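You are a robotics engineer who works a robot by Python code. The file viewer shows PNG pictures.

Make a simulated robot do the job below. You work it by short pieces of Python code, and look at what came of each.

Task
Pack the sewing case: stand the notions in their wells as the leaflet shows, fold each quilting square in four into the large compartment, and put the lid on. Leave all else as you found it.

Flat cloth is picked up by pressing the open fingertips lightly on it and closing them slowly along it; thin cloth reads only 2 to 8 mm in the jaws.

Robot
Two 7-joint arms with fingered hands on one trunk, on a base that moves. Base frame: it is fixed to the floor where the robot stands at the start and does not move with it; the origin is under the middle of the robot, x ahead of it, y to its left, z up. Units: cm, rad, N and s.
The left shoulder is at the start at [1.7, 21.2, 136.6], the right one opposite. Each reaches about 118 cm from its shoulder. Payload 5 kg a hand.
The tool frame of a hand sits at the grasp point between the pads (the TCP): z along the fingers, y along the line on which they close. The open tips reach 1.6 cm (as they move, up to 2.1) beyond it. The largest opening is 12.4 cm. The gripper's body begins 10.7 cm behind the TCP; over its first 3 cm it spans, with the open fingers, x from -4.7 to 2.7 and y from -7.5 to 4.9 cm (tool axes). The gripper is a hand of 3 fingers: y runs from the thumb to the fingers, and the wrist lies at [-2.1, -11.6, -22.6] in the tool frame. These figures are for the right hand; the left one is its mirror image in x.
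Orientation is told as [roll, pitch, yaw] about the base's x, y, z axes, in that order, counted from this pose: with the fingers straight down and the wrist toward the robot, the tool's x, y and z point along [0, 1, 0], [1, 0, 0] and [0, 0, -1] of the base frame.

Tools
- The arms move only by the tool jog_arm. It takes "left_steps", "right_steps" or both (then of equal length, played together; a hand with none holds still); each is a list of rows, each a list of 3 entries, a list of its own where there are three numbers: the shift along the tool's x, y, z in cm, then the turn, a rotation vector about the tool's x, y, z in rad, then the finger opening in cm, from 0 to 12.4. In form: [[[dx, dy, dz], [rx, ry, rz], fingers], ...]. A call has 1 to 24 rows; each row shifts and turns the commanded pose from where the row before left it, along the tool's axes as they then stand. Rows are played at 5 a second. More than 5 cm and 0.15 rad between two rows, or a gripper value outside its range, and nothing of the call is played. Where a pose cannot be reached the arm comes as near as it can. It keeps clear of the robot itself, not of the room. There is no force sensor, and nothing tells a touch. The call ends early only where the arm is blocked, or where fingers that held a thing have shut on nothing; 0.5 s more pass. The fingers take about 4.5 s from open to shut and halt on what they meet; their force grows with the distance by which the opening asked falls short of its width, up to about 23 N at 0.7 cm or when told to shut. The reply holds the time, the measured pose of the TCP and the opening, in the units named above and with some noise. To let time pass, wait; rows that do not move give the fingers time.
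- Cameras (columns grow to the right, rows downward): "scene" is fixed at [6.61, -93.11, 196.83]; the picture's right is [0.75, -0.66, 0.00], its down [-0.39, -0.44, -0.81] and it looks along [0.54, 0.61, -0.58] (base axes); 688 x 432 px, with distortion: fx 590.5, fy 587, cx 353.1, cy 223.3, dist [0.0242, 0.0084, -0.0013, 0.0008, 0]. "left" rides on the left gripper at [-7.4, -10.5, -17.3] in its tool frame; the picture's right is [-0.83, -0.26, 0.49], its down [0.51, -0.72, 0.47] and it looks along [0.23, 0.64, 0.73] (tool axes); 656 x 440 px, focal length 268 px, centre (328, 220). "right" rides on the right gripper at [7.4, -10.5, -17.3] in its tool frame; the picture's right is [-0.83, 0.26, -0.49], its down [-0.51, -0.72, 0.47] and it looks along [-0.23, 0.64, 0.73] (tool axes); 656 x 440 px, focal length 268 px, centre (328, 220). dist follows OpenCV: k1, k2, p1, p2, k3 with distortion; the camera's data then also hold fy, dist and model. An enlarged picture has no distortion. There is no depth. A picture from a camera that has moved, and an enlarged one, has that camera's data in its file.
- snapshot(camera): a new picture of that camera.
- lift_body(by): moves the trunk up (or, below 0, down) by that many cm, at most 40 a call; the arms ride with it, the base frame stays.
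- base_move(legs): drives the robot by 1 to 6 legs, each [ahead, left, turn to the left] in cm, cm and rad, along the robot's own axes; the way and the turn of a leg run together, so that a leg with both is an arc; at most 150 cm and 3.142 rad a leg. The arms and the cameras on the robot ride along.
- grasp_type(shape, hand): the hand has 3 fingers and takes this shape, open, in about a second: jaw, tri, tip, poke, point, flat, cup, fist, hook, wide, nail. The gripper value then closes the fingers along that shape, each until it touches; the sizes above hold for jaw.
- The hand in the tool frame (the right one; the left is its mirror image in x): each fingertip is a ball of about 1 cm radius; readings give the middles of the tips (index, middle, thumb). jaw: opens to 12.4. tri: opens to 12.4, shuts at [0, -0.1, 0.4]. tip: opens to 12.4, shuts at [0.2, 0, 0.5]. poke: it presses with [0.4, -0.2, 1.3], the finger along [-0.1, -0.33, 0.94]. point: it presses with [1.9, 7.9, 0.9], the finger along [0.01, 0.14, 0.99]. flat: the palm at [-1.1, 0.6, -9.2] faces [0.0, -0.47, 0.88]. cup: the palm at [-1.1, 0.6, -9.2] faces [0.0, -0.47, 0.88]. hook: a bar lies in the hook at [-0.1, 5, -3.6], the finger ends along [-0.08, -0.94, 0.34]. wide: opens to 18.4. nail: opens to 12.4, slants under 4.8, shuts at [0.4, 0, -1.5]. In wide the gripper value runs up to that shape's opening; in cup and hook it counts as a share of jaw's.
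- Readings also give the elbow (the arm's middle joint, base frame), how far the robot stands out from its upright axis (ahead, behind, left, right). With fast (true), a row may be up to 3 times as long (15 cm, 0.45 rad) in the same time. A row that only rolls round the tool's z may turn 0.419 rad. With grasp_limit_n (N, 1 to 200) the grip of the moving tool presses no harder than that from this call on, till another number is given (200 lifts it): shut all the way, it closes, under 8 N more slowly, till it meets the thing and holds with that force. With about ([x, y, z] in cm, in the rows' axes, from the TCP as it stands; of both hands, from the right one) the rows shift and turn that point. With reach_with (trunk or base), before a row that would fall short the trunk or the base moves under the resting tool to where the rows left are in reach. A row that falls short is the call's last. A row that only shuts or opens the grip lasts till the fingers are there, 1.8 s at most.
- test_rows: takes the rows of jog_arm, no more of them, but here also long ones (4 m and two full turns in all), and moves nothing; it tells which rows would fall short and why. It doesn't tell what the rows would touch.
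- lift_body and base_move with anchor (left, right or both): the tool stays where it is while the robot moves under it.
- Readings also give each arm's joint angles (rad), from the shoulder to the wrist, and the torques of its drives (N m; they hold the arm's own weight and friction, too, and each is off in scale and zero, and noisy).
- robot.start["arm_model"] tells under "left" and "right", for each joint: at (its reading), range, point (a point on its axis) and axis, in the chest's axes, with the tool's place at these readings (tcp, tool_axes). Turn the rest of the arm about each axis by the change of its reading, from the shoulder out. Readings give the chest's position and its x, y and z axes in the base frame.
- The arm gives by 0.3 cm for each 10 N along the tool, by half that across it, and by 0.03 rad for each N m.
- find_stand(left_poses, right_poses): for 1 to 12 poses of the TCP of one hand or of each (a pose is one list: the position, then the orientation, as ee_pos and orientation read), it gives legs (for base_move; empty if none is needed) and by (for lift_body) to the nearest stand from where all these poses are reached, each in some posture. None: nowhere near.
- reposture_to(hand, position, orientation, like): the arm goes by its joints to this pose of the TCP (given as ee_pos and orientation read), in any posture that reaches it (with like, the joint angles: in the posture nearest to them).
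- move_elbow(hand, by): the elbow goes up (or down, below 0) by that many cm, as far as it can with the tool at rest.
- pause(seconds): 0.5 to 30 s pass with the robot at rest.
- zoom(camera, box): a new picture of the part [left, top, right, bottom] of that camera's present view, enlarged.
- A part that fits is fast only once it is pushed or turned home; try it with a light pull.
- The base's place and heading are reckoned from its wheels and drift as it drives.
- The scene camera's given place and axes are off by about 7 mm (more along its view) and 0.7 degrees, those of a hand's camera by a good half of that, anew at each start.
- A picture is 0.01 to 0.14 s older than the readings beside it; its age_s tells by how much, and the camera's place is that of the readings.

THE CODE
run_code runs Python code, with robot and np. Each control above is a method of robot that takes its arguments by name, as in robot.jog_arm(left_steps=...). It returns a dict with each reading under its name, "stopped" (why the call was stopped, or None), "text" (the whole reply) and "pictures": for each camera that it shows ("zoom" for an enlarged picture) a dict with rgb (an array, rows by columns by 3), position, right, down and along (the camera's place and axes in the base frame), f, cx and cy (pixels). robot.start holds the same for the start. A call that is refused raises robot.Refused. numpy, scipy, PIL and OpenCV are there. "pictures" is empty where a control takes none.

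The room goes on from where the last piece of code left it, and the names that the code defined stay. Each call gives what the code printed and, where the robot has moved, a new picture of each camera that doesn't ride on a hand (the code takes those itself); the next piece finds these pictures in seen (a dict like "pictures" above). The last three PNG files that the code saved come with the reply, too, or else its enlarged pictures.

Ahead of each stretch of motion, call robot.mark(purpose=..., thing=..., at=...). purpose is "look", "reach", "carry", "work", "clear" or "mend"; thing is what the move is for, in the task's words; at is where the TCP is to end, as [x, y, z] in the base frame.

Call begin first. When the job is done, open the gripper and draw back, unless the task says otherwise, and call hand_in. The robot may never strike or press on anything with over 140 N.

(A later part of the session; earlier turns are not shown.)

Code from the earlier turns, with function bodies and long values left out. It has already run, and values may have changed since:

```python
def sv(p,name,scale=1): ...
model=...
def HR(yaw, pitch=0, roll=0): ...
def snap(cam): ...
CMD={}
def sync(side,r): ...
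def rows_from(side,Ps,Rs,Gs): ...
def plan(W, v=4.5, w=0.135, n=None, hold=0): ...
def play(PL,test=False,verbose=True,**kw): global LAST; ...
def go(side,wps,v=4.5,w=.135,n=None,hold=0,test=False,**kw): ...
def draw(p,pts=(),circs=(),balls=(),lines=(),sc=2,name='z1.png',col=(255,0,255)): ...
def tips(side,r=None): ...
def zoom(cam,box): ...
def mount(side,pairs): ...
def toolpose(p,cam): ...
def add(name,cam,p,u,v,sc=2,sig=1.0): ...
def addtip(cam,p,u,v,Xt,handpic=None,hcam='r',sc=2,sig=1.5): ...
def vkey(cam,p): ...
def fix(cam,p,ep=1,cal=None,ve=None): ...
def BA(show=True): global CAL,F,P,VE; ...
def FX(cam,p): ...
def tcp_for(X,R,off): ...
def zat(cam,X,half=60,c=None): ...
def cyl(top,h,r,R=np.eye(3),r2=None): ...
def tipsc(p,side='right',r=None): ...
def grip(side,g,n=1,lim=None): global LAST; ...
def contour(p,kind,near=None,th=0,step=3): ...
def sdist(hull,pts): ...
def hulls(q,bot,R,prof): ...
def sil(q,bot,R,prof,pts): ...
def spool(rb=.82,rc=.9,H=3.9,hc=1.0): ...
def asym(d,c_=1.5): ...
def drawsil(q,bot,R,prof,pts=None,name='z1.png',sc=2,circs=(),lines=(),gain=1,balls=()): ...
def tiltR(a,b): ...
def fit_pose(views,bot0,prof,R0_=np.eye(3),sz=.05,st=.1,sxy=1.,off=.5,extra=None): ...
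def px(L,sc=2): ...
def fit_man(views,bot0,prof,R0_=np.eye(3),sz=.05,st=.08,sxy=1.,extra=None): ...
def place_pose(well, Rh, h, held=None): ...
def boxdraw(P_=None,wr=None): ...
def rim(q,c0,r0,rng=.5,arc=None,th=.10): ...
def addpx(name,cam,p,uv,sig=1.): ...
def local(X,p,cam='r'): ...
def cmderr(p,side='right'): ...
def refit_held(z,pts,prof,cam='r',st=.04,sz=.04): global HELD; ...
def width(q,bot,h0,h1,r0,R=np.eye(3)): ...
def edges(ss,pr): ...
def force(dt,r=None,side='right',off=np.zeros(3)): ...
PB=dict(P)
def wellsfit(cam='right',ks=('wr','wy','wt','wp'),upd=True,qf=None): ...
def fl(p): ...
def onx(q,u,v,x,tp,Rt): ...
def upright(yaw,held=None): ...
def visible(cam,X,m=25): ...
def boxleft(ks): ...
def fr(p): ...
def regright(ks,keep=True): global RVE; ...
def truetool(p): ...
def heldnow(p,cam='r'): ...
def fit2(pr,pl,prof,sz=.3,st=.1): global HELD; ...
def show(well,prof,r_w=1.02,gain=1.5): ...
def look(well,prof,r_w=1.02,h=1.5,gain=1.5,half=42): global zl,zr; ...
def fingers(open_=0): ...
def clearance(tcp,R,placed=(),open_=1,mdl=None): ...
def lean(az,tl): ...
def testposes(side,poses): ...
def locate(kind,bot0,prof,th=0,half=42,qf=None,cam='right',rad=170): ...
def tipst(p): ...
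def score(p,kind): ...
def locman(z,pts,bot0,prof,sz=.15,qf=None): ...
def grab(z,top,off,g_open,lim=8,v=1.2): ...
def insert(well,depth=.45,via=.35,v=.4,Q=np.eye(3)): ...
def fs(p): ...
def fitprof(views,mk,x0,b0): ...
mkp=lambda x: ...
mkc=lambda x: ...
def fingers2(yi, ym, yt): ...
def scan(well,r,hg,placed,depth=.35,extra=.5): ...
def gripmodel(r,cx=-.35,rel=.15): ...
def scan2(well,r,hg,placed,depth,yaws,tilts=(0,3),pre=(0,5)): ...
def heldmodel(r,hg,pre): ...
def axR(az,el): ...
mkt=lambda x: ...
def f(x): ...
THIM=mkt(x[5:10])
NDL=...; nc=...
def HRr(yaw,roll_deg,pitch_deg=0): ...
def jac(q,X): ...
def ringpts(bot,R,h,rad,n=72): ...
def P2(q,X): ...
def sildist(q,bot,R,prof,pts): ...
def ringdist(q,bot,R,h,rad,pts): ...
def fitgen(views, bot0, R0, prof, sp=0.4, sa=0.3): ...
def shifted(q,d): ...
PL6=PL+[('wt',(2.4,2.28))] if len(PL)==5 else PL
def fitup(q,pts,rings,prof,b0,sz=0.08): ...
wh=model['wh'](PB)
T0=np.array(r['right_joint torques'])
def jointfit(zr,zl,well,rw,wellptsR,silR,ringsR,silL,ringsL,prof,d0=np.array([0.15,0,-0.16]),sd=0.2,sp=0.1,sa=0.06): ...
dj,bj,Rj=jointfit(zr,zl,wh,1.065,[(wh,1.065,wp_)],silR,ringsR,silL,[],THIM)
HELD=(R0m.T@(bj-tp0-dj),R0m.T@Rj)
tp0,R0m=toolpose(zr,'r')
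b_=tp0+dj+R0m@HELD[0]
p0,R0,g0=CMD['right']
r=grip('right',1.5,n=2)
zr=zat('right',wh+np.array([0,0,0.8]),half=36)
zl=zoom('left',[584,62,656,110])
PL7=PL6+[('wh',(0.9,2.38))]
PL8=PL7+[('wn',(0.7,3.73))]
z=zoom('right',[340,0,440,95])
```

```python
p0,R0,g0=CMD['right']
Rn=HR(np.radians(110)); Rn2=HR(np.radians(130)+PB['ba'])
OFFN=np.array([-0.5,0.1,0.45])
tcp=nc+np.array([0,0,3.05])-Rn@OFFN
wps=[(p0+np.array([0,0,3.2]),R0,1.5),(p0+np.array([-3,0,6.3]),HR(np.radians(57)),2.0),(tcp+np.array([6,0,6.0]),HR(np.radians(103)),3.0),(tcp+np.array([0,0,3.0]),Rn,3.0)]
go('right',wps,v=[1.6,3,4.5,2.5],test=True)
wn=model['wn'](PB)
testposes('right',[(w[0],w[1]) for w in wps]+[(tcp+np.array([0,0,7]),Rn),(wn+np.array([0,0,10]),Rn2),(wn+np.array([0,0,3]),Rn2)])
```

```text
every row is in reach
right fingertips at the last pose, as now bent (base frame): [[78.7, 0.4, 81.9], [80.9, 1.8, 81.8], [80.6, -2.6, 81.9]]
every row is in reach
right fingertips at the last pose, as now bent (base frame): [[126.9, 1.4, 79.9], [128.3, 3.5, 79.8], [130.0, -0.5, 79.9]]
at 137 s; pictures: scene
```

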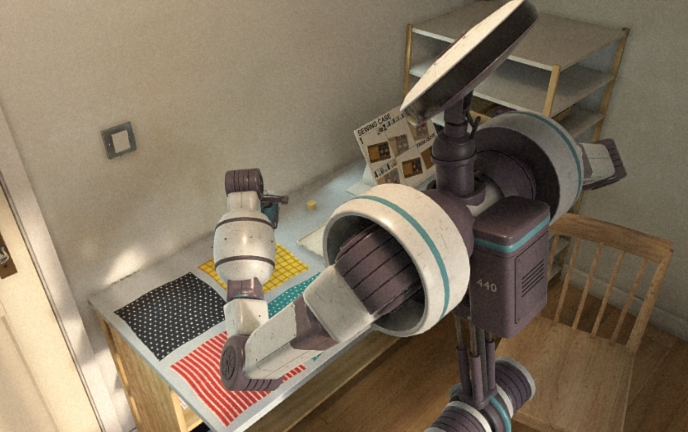

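```python
r=go('right',wps[:1],v=1.6)
robot.mark(purpose='reach',thing='needle case',at=tcp.round(1).tolist())
r=go('right',wps[1:],v=[3,4.5,2.5],hold=1)
print(r['right_fingertips'])
zr=zat('right',nc+np.array([0,0,2.2]),half=45); 
drawsil(fix('r',zr),nc,np.eye(3),NDL,name='z1.png',gain=1.6)
pr_=snap('right'); sv(pr_,'a.png',2)
zl=zat('left',nc+np.array([0,0,2.5]),half=45); drawsil(fl(zl),nc,np.eye(3),NDL,name='z2.png',gain=1.6)
```

```text
right t 137.8 pos [116.97, 0.4, 82.04] err [ 0.01 -0.03  0.17] rot err [-0.001, -0.004, -0.003] open 1.32 elbow [143.78, -35.39, 120.6] chest z 137.0
{"right joints allow a turn about the tool's z of": [1.396, -1.222]}
right t 140.9 pos [79.97, -0.5, 82.32] err [ 0.02 -0.04  0.04] rot err [-0.004, 0.001, 0.0] open 2.92 elbow [127.51, -25.4, 101.3] chest z 136.96
{"right joints allow a turn about the tool's z of": [1.396, -3.491]}
[[0.89, 2.49, 0.54], [-1.63, 2.38, 0.39], [0.02, -2.47, 0.33]]
at 141 s; pictures: scene, z1.png, a.png, z2.png
```

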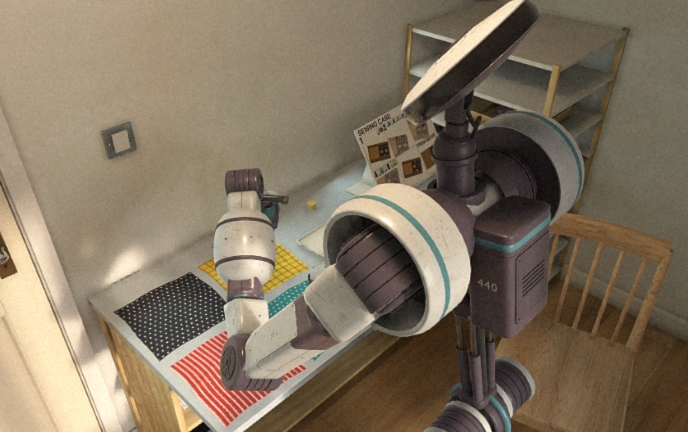

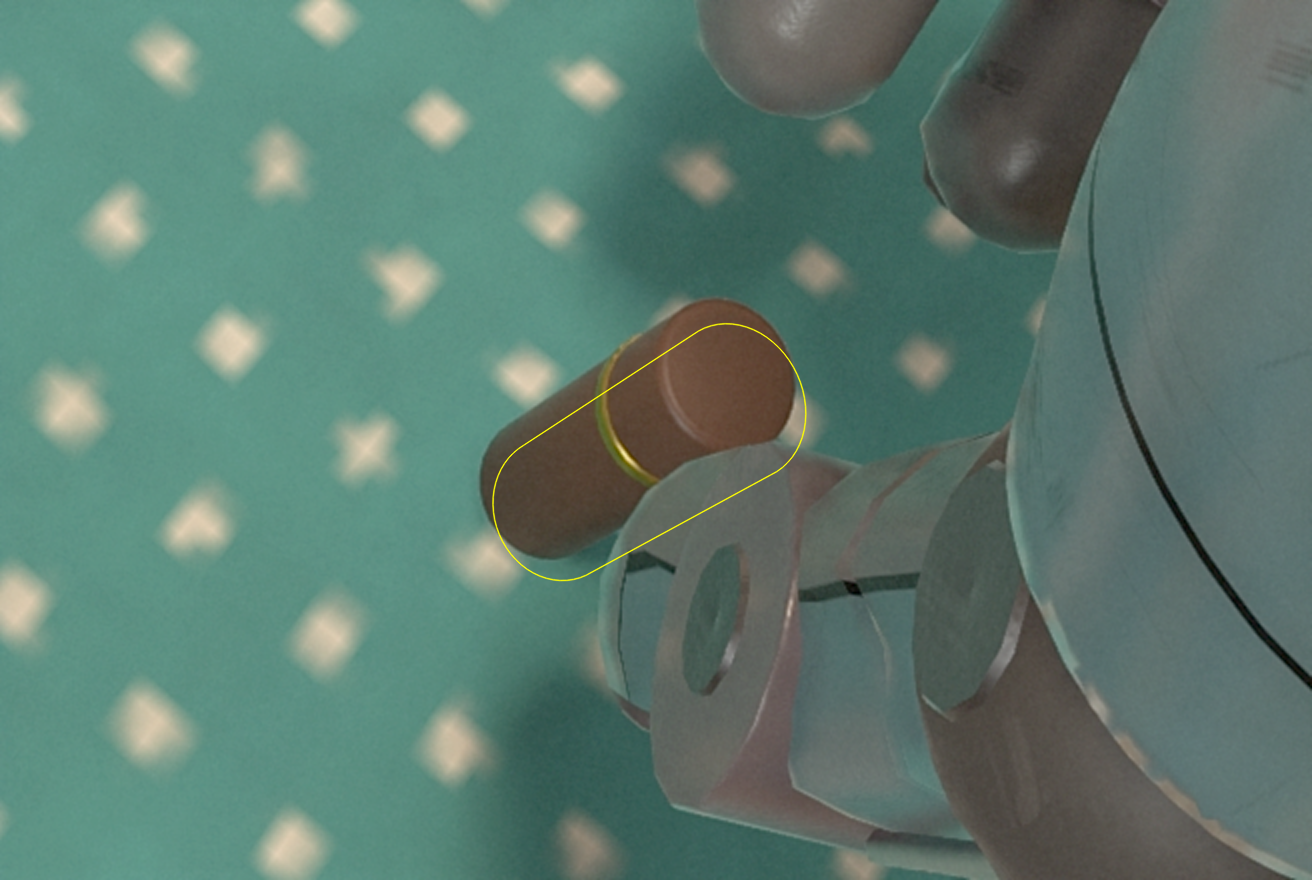

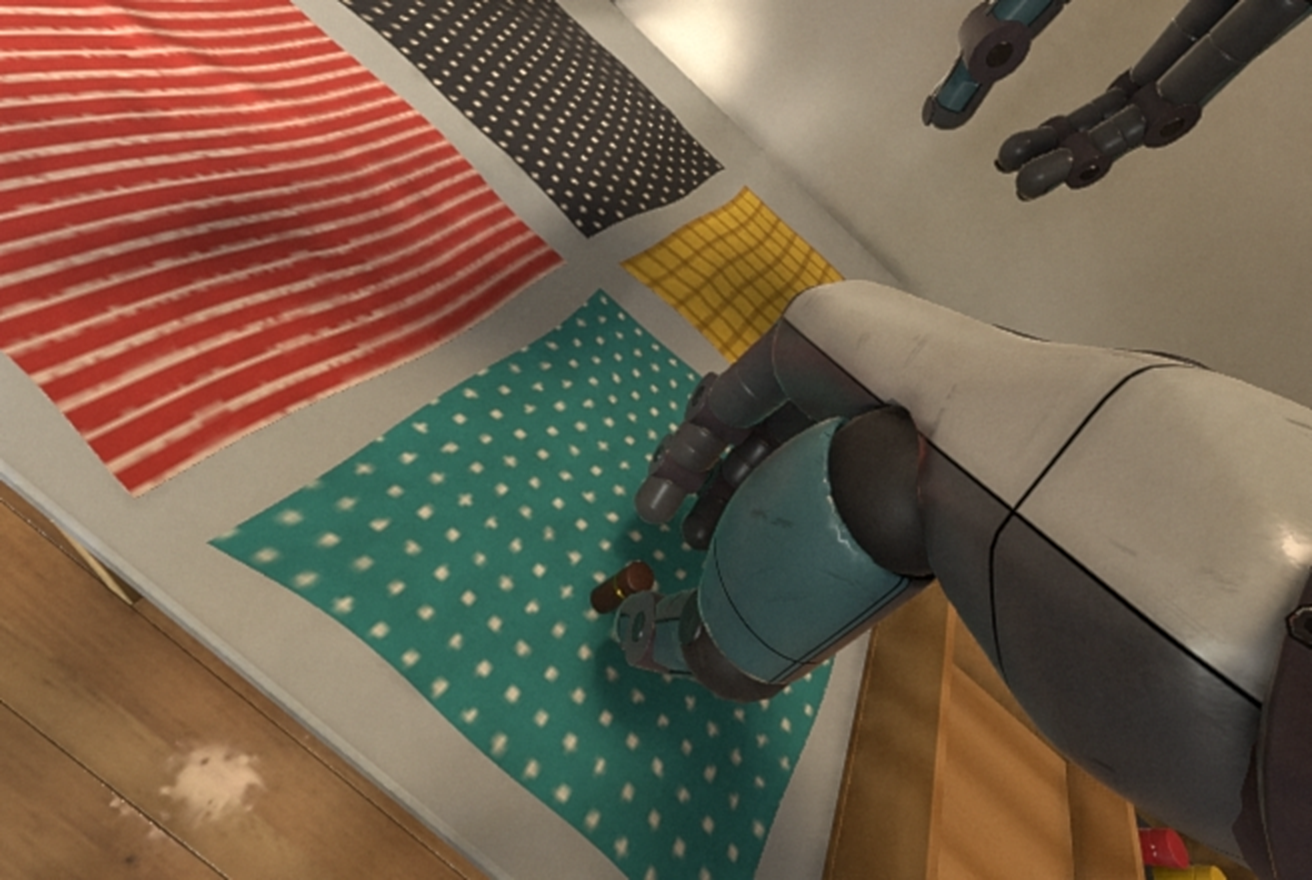

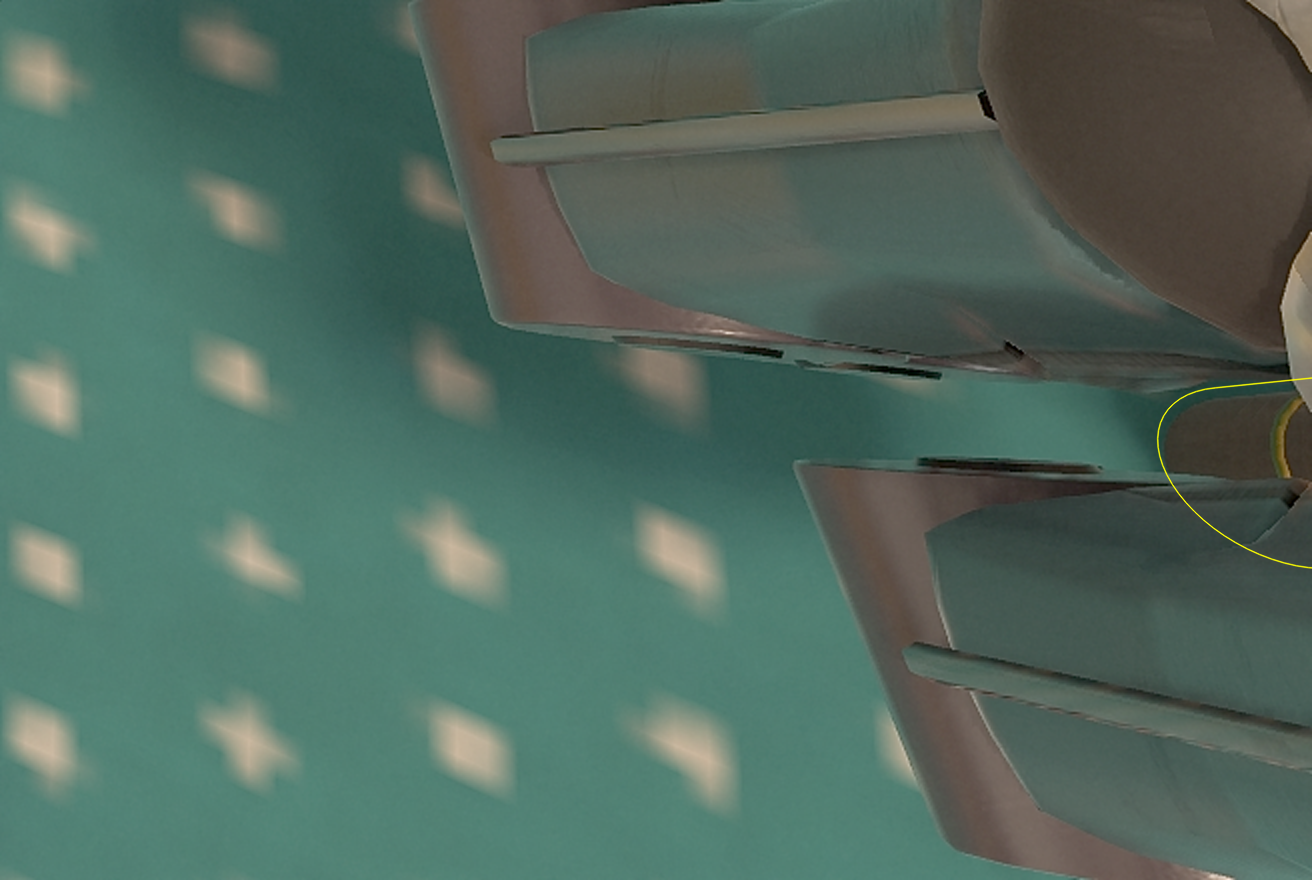

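```python
q=fix('r',zr)
pts=[(481,480),(486,452),(505,428),(550,397),(600,365),(650,325),(690,303),(720,298),(755,312),(785,345),(795,385),(788,420),(487,515),(510,546),(545,558),(580,550),(615,531)]
rings=[(3.729,0.66,[(662,370),(672,412),(700,440)])]
bn=fitup(q,pts,rings,NDL,nc-np.array([0,0,-0.1]),sz=0.12)
print(bn,nc-bn)
tp,Rr=toolpose(zr,'r')
mv=bn+np.array([0,0,3.05])-Rr@OFFN-tp; print(mv)
p0,R0,g0=CMD['right']
r=go('right',[(p0+mv*np.array([1,1,0.4]),R0,2.7),(p0+mv,R0,2.3)],v=1.2)
r=grip('right',0,n=1,lim=3)
zr=zat('right',CMD['right'][0]-np.array([0,0,1]),half=45); drawsil(fix('r',zr),bn,np.eye(3),NDL,name='z1.png',gain=1.6)
```

```text
res [ 0.1  0.3 -0.1  0.  -0.4  1.3  0.1  0.  -0.3  0.1 -0.  -0.1  0.6  0.9  0.1 -0.1  0.  -1.5  0.1 -0.1]
[80.13 -0.21 75.97] [ 0.25  0.02 -0.19]
[-0.22  0.01 -2.86]
right t 141.9 pos [79.77, -0.49, 79.45] err [ 0.04 -0.04  0.03] rot err [-0.004, 0.001, -0.002] open 2.33 elbow [127.18, -25.99, 100.9] chest z 136.98
{"right joints allow a turn about the tool's z of": [1.396, -4.712]}
right t 143.2 open 0.2 [[0.86, 0.8, 0.45], [-1.61, 1.14, 0.47], [-0.04, -1.3, 0.36]] [79.79, -0.46, 79.46] None
at 143 s; pictures: scene, z1.png
```

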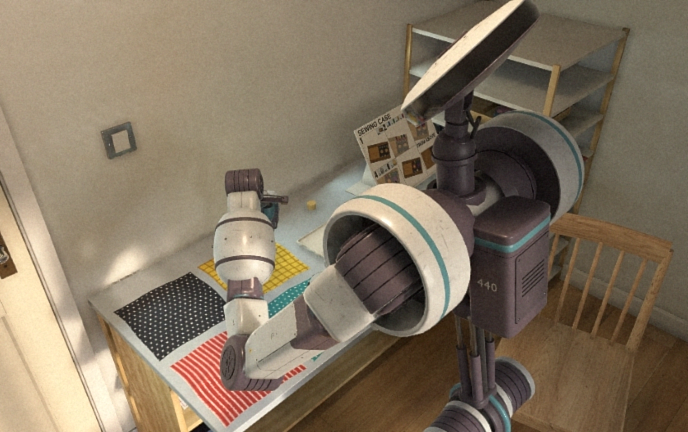

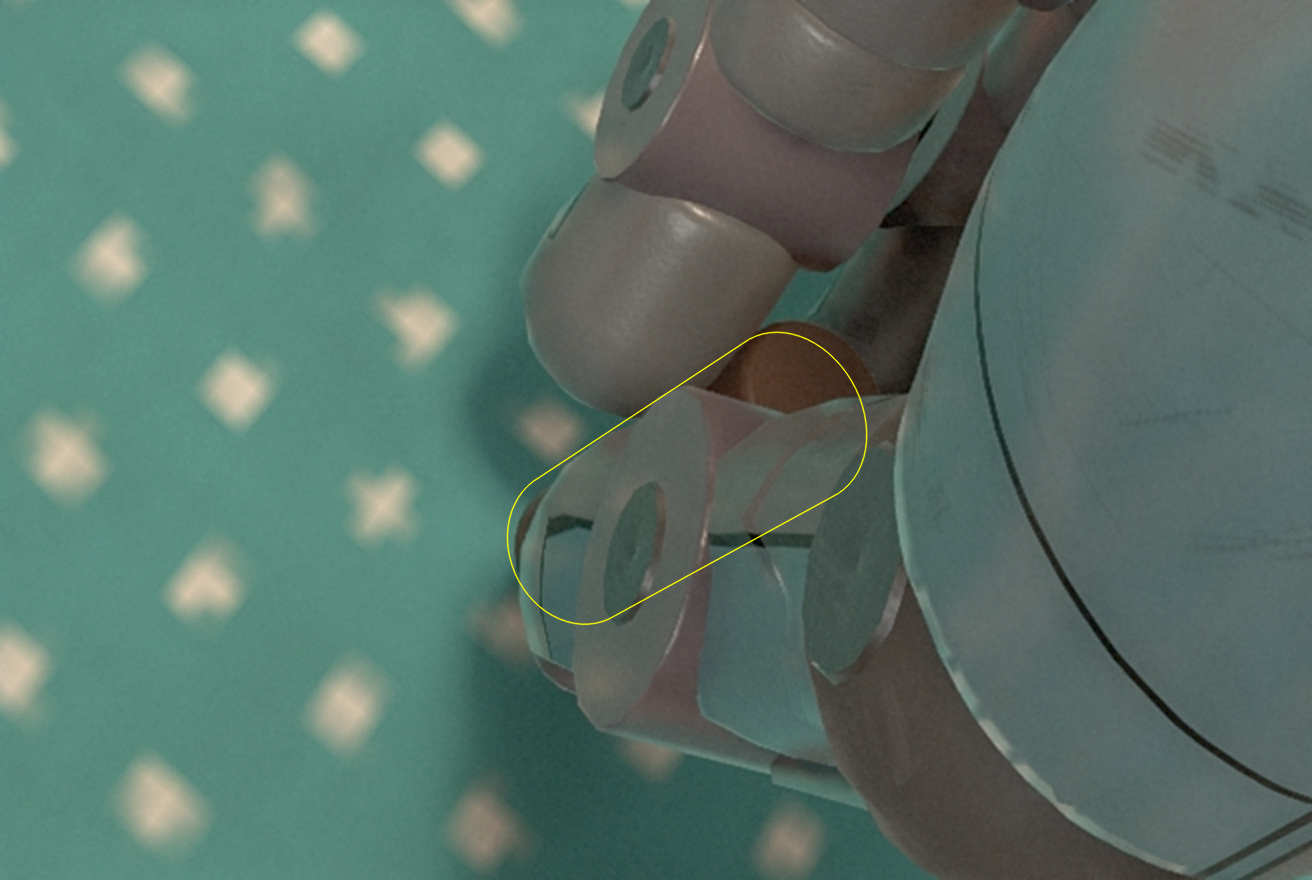

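```python
tp,Rr=toolpose(zr,'r')
pts=[(712,385),(745,345),(770,326),(795,321),(830,330),(860,355),(878,392),(517,550),(522,520),(540,497)]
rings=[(3.729,0.66,[(743,365),(748,395)])]
b6,R6=fitgen([(fix('r',zr),pts,rings,3)],bn,np.eye(3),NDL,sp=0.08,sa=0.05)
HELD=(Rr.T@(b6-tp),Rr.T@R6); print(HELD[0],R6[:,2])
robot.mark(purpose='carry',thing='needle case',at=np.round(place_pose(wn,Rn2,-0.5),1).tolist())
p0,R0,g0=CMD['right']
r=go('right',[(p0+np.array([0,0,1.8]),R0,0)],v=0.9)
print(r['right_fingertips'])
zr=zat('right',CMD['right'][0]-np.array([0,0,1]),half=45); tp,Rr=toolpose(zr,'r')
drawsil(fix('r',zr),tp+Rr@HELD[0],Rr@HELD[1],NDL,name='z1.png',gain=1.6)
zl=zat('left',nc+np.array([0,0,2.5]),half=45); drawsil(fl(zl),tp+Rr@HELD[0]+(nc-bn),Rr@HELD[1],NDL,name='z2.png',gain=1.6)
```

```text
res [-3.9  0.4  0.7  0.5  0.7  0.6 -0.6  0.3  0.3 -0.1  1.6 -0.5]
sd [0.02 0.05 0.07 0.01 0.01]
[-0.59  0.03  3.49] [-0.02  0.07  1.  ]
right t 144.1 pos [79.81, -0.43, 81.23] err [0.08 0.02 0.01] rot err [-0.004, 0.001, -0.002] open 0.1 elbow [127.4, -25.59, 101.1] chest z 136.98
{"right joints allow a turn about the tool's z of": [1.396, -3.491]}
[[0.92, 0.71, 0.46], [-1.61, 1.14, 0.47], [0.12, -1.25, 0.47]]
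at 144 s; pictures: scene, z1.png, z2.png
```

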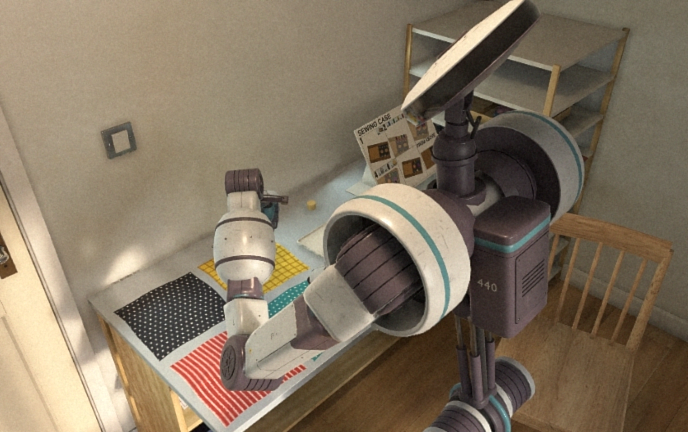

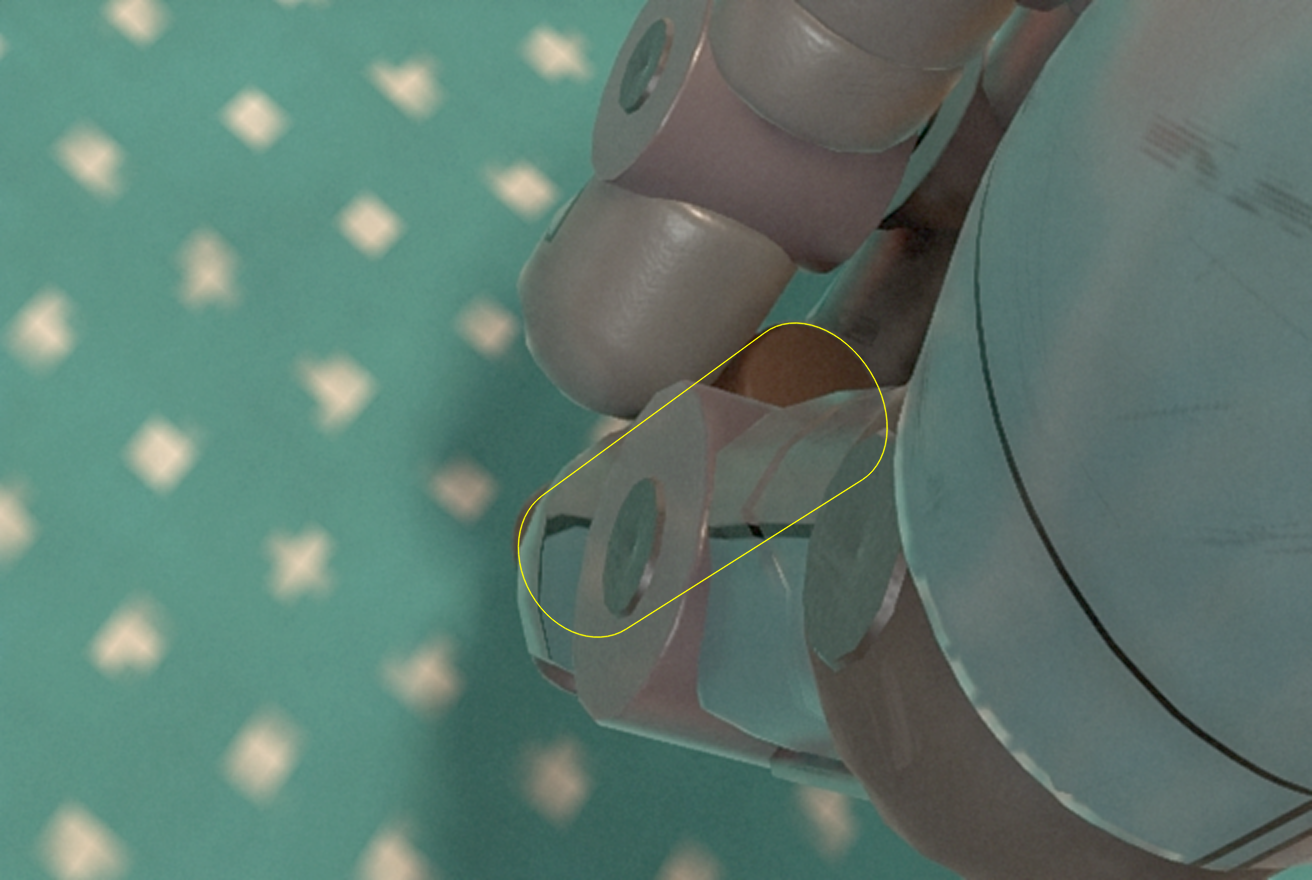

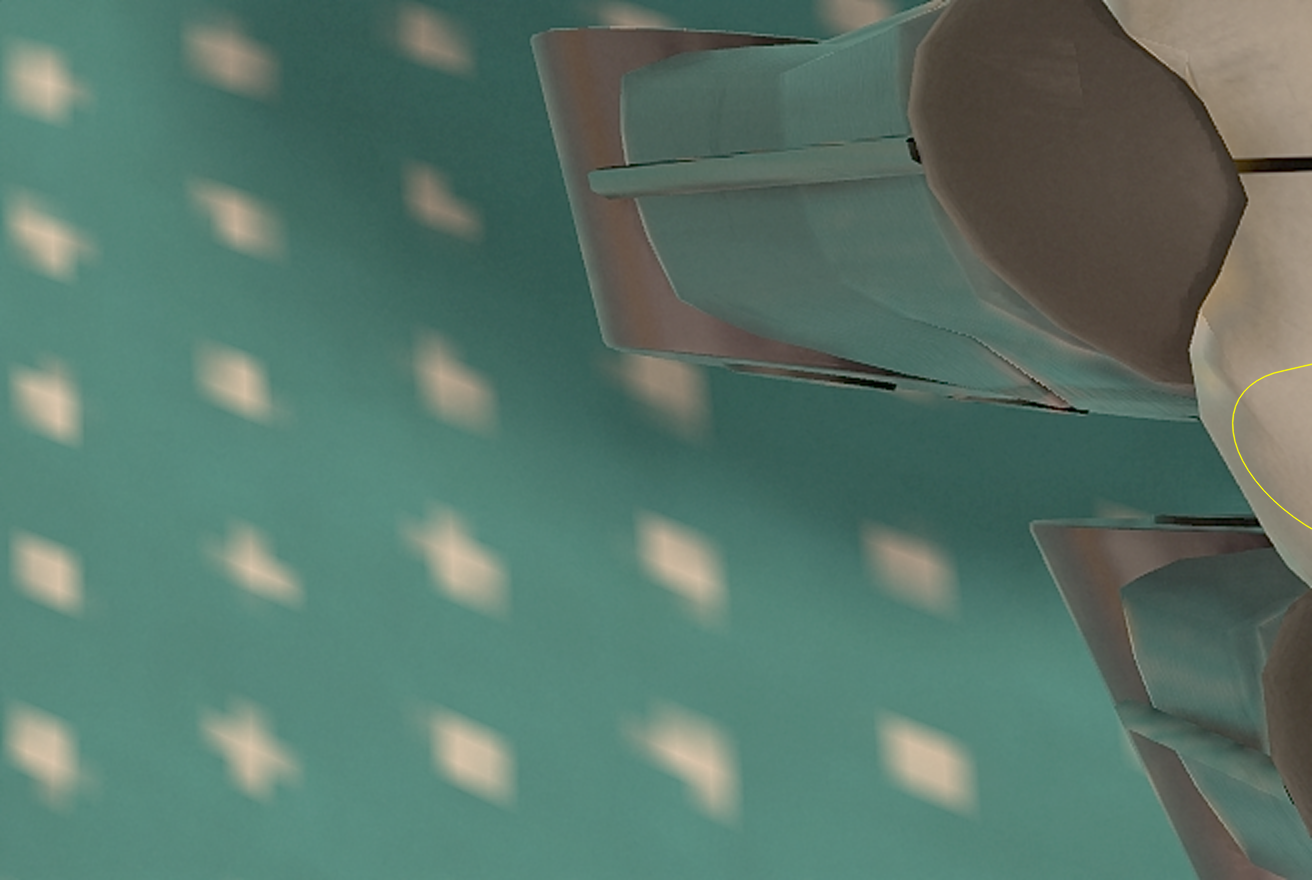

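```python
mdl=gripmodel(0.69)
tw=place_pose(wn,Rn2,1.6)-np.array([0.25,0,-0.1])
for h in (3,1.6,0,-0.5):
    print(h,{k:round(float(v),2) for k,v in clearance(place_pose(wn,Rn2,h),Rn2,PL7,mdl=mdl[0]).items() if v<2})
p0,R0,g0=CMD['right']
wps=[(p0+np.array([4,0,5.5]),HR(np.radians(112)),0),(tw+np.array([-4,0.3,5.2]),HR(np.radians(134)),0),(tw+np.array([0,0,3.2]),Rn2,0),(tw,Rn2,0)]
r=go('right',wps,v=[3,4.5,2.5,1.2])
print(r['right_fingertips'],r['right_opening'])
T0=np.array(r['right_joint torques'])
pr_=snap('right'); sv(pr_,'a.png',2)
zr=zat('right',wn+np.array([0,0,2.2]),half=45); sv(zr,'z1.png',2)
zl=zat('left',wn+np.array([0,0,1.5]),half=36); sv(zl,'z2.png',2)
```

```text
3 {}
1.6 {'front': 1.45, 'right': 1.53}
0 {'front': 0.6, 'right': 0.83, 'wp': 0.8}
-0.5 {'front': 0.34, 'right': 0.61, 'foam': 1.51, 'wp': 0.49}
right t 148.0 pos [127.81, 0.8, 82.51] err [0.07 0.01 0.2 ] rot err [-0.005, -0.005, -0.005] open 0.0 elbow [146.52, -35.28, 136.79] chest z 136.94
{"right joints allow a turn about the tool's z of": [0.0, -2.793]}
[[0.92, 0.71, 0.46], [-1.61, 1.14, 0.47], [0.03, -1.33, 0.37]] 0.0
at 148 s; pictures: scene, a.png, z1.png, z2.png
```

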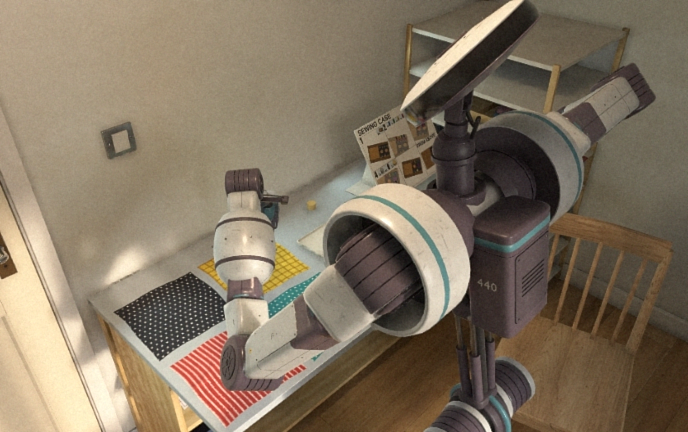

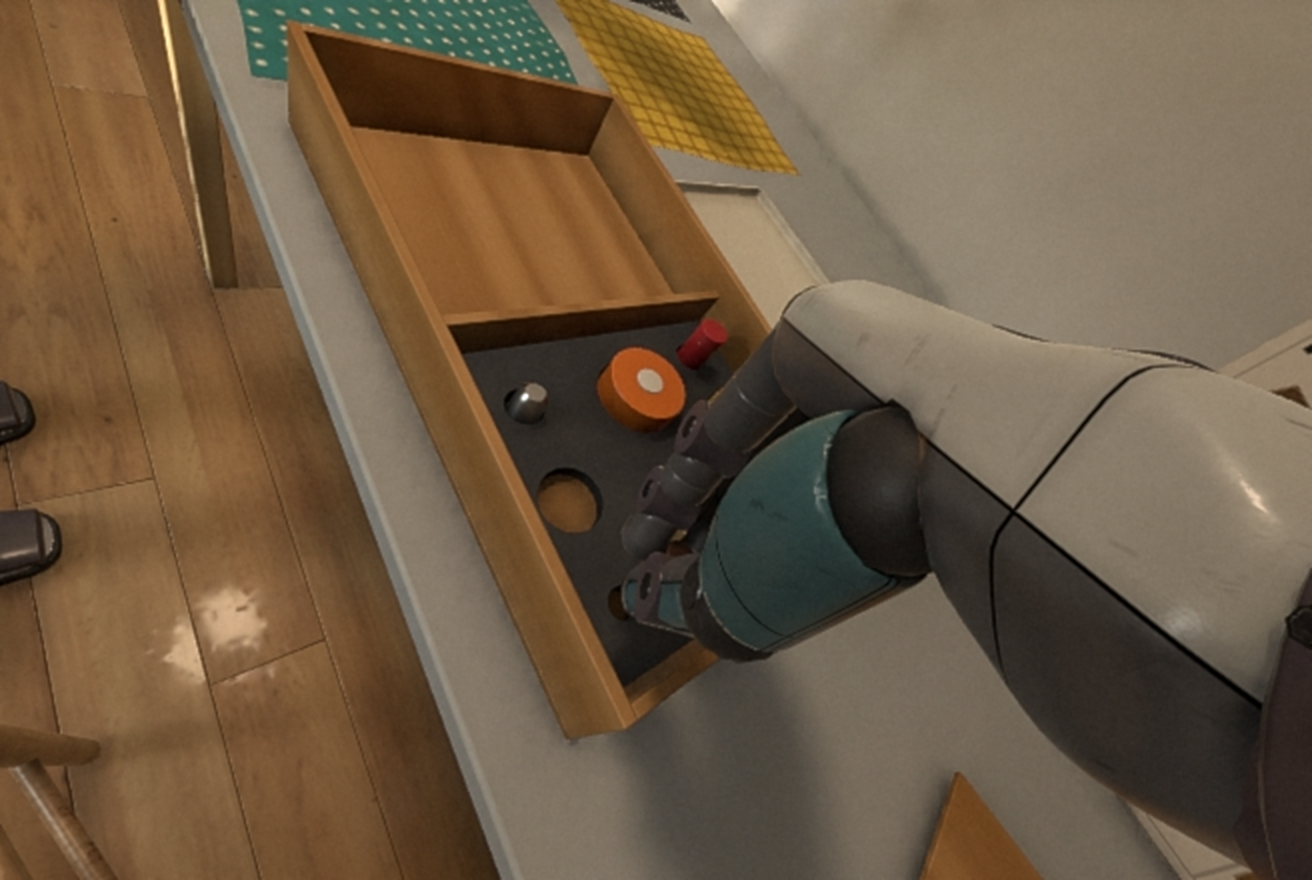

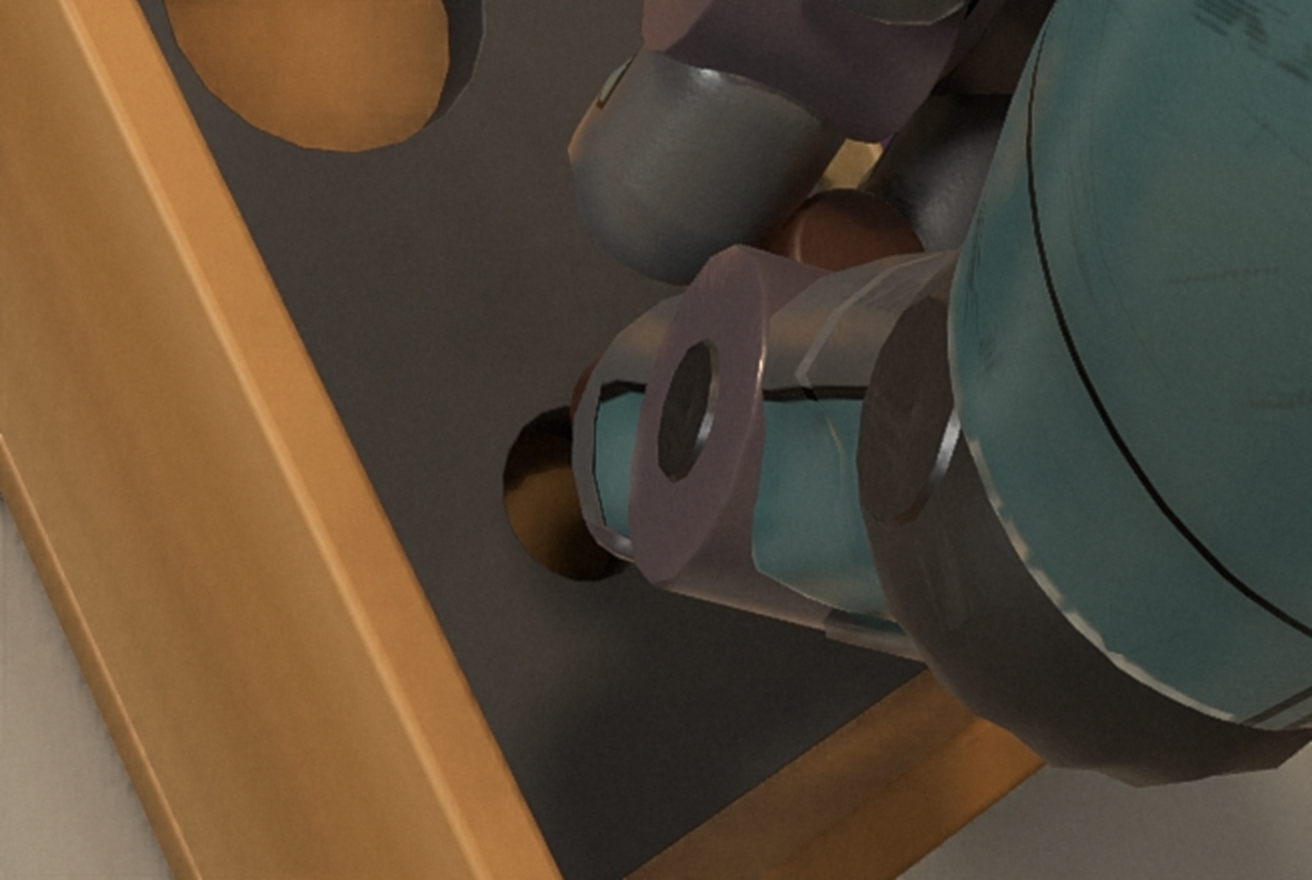

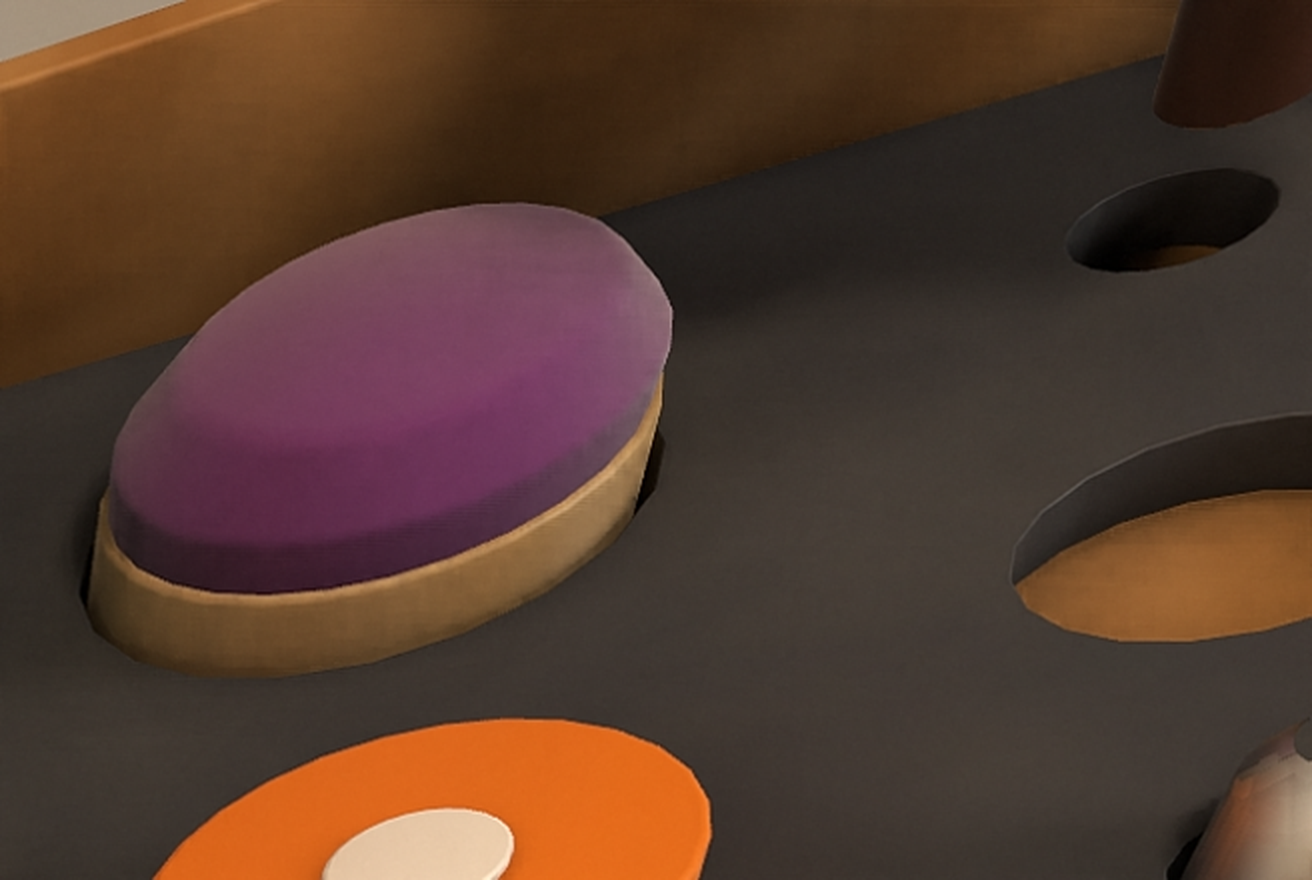

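```python
ww=model['ww'](PB)
wpn=[(568,406),(540,415),(515,440),(503,485),(510,530),(535,563),(570,580),(605,578),(628,566)]
wpw=[(175,30),(192,78),(240,122),(300,147),(355,152),(410,138),(455,100),(482,45)]
silR=[(790,215),(815,196),(845,188),(880,198),(908,222),(922,248),(571,410),(577,382),(592,364)]
ringsR=[(3.729,0.66,[(795,225),(797,255)])]
silL=[(1178,3),(1165,55),(1154,105),(1163,120),(1190,128),(1230,125),(1270,113),(1305,98)]
print(ringdist(fl(zl),wn,np.eye(3),0,0.815,[(1067,245),(1090,208),(1150,180),(1225,168),(1278,192),(1250,232),(1190,260),(1120,272)]).round(1))
dj,bj,Rj=jointfit(zr,zl,wn,0.815,[(wn,0.815,wpn),(ww,1.71,wpw)],silR,ringsR,silL,[],NDL,d0=np.array([0.25,0,-0.1]),sp=0.15)
drawsil(shifted(fix('r',zr),dj),bj,Rj,NDL,name='z1.png',gain=1.8,circs=[(wn,0.815),(ww,1.71)])
drawsil(fl(zl),bj,Rj,NDL,name='z2.png',gain=1.8,circs=[(wn,0.815),(ww,1.71)])
```

```text
[-0.7  2.   1.1  1.3  1.3 -0.8 -0.9  0.3]
res [-1.1 -1.7  0.5 -0.5  0.5  1.6 -0.2 -0.2  1.7  1.   0.4 -0.2  0.7  0.4 -0.2 -0.7 -0.4 -1.5  2.   1.3  0.2  0.2  0.7  0.8  2.1 -0.3 -0.3 -0.2  0.2
  0.3 -0.3 -0.3  0.  -0.   1.  -0.4  0.5  0.3 -0.2 -0.3 -0.   0.1  0.1  0.8]
d [ 0.04 -0.33 -0.  ] foot-well [-0.27 -0.17  1.69] axis [-0.06  0.07  1.  ] sd [0.01 0.04 0.07 0.03 0.04 0.07 0.01 0.01]
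at 148 s; pictures: z1.png, z2.png
```

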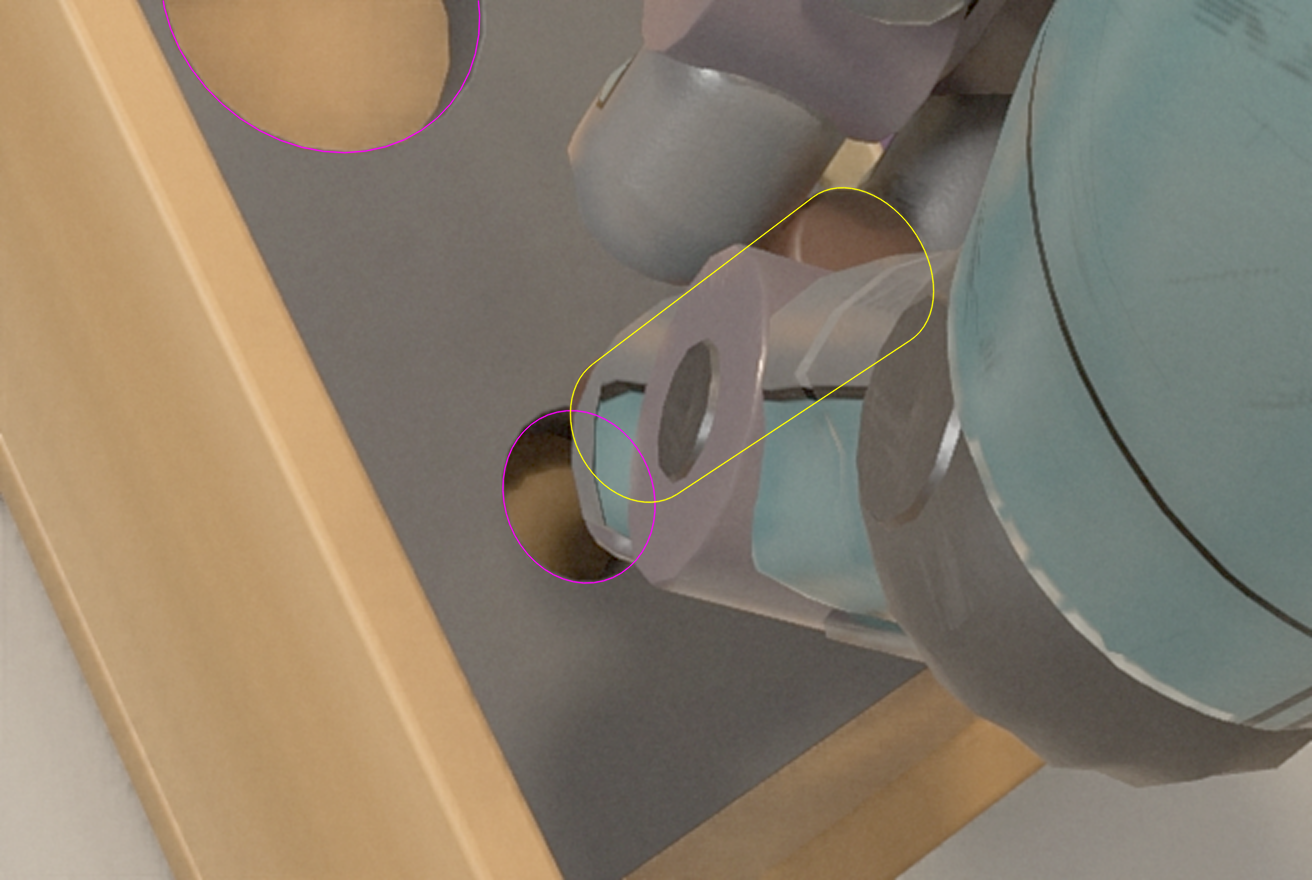

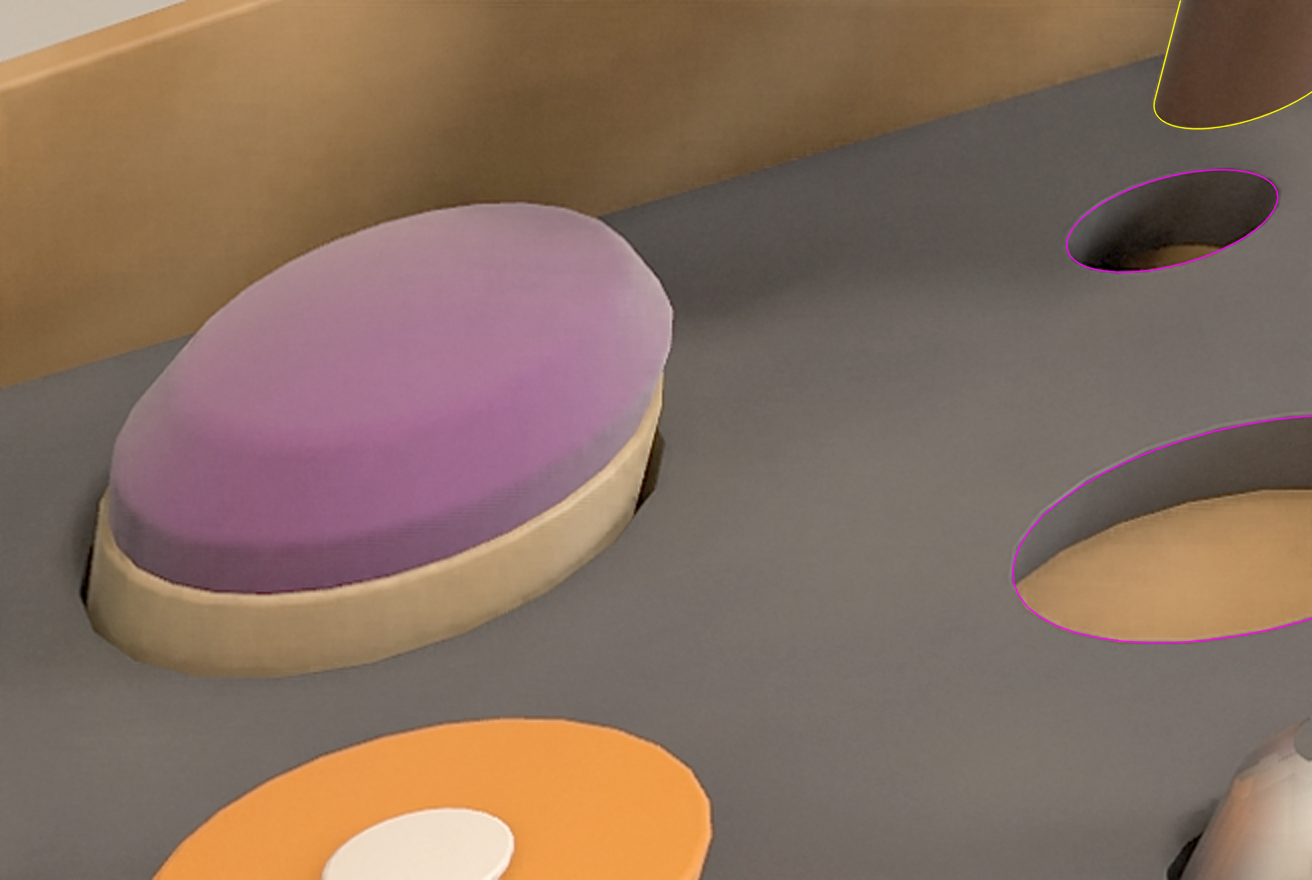

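```python
tp0,R0m=toolpose(zr,'r'); HELD=(R0m.T@(bj-tp0-dj),R0m.T@Rj); print(HELD[0])
for h in (0.2,-0.55):
    print(h,{k:round(float(v),2) for k,v in clearance(tp0+dj+(wn-bj)+np.array([0,0,h]),R0m,PL7,mdl=mdl[0]).items() if v<2})
p0,R0,g0=CMD['right']
mv=wn-bj+np.array([0,0,0.25])+Rj[:,2]*np.array([1,1,0])*0.25
r=go('right',[(p0+mv*np.array([1,1,0.5]),R0,0),(p0+mv,R0,0)],v=0.8)
print('force',force(np.array(r['right_joint torques'])-T0,r))
zr=zat('right',wn+np.array([0,0,1.5]),half=40); zl=zoom('left',[596,0,656,40])
tp0,R0m=toolpose(zr,'r'); b_=tp0+dj+R0m@HELD[0]; print(b_-wn)
drawsil(shifted(fix('r',zr),dj),b_,R0m@HELD[1],NDL,name='z1.png',gain=1.8,circs=[(wn,0.815),(ww,1.71)])
drawsil(fl(zl),b_,R0m@HELD[1],NDL,name='z2.png',gain=1.8,circs=[(wn,0.815)])
```

```text
[-0.67  0.1   3.72]
0.2 {'front': 0.75, 'right': 1.05, 'wp': 1.16}
-0.55 {'front': 0.39, 'right': 0.75, 'foam': 1.68, 'wp': 0.62}
right t 148.9 pos [128.06, 1.02, 81.07] err [0.07 0.05 0.2 ] rot err [-0.005, -0.005, -0.005] open 0.0 elbow [146.5, -34.9, 135.71] chest z 136.94
{"right joints allow a turn about the tool's z of": [0.0, -2.793]}
force (array([-0.18,  0.06, -0.45]), array([1.07]))
[-0.05  0.06  0.25]
at 149 s; pictures: scene, z1.png, z2.png
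```

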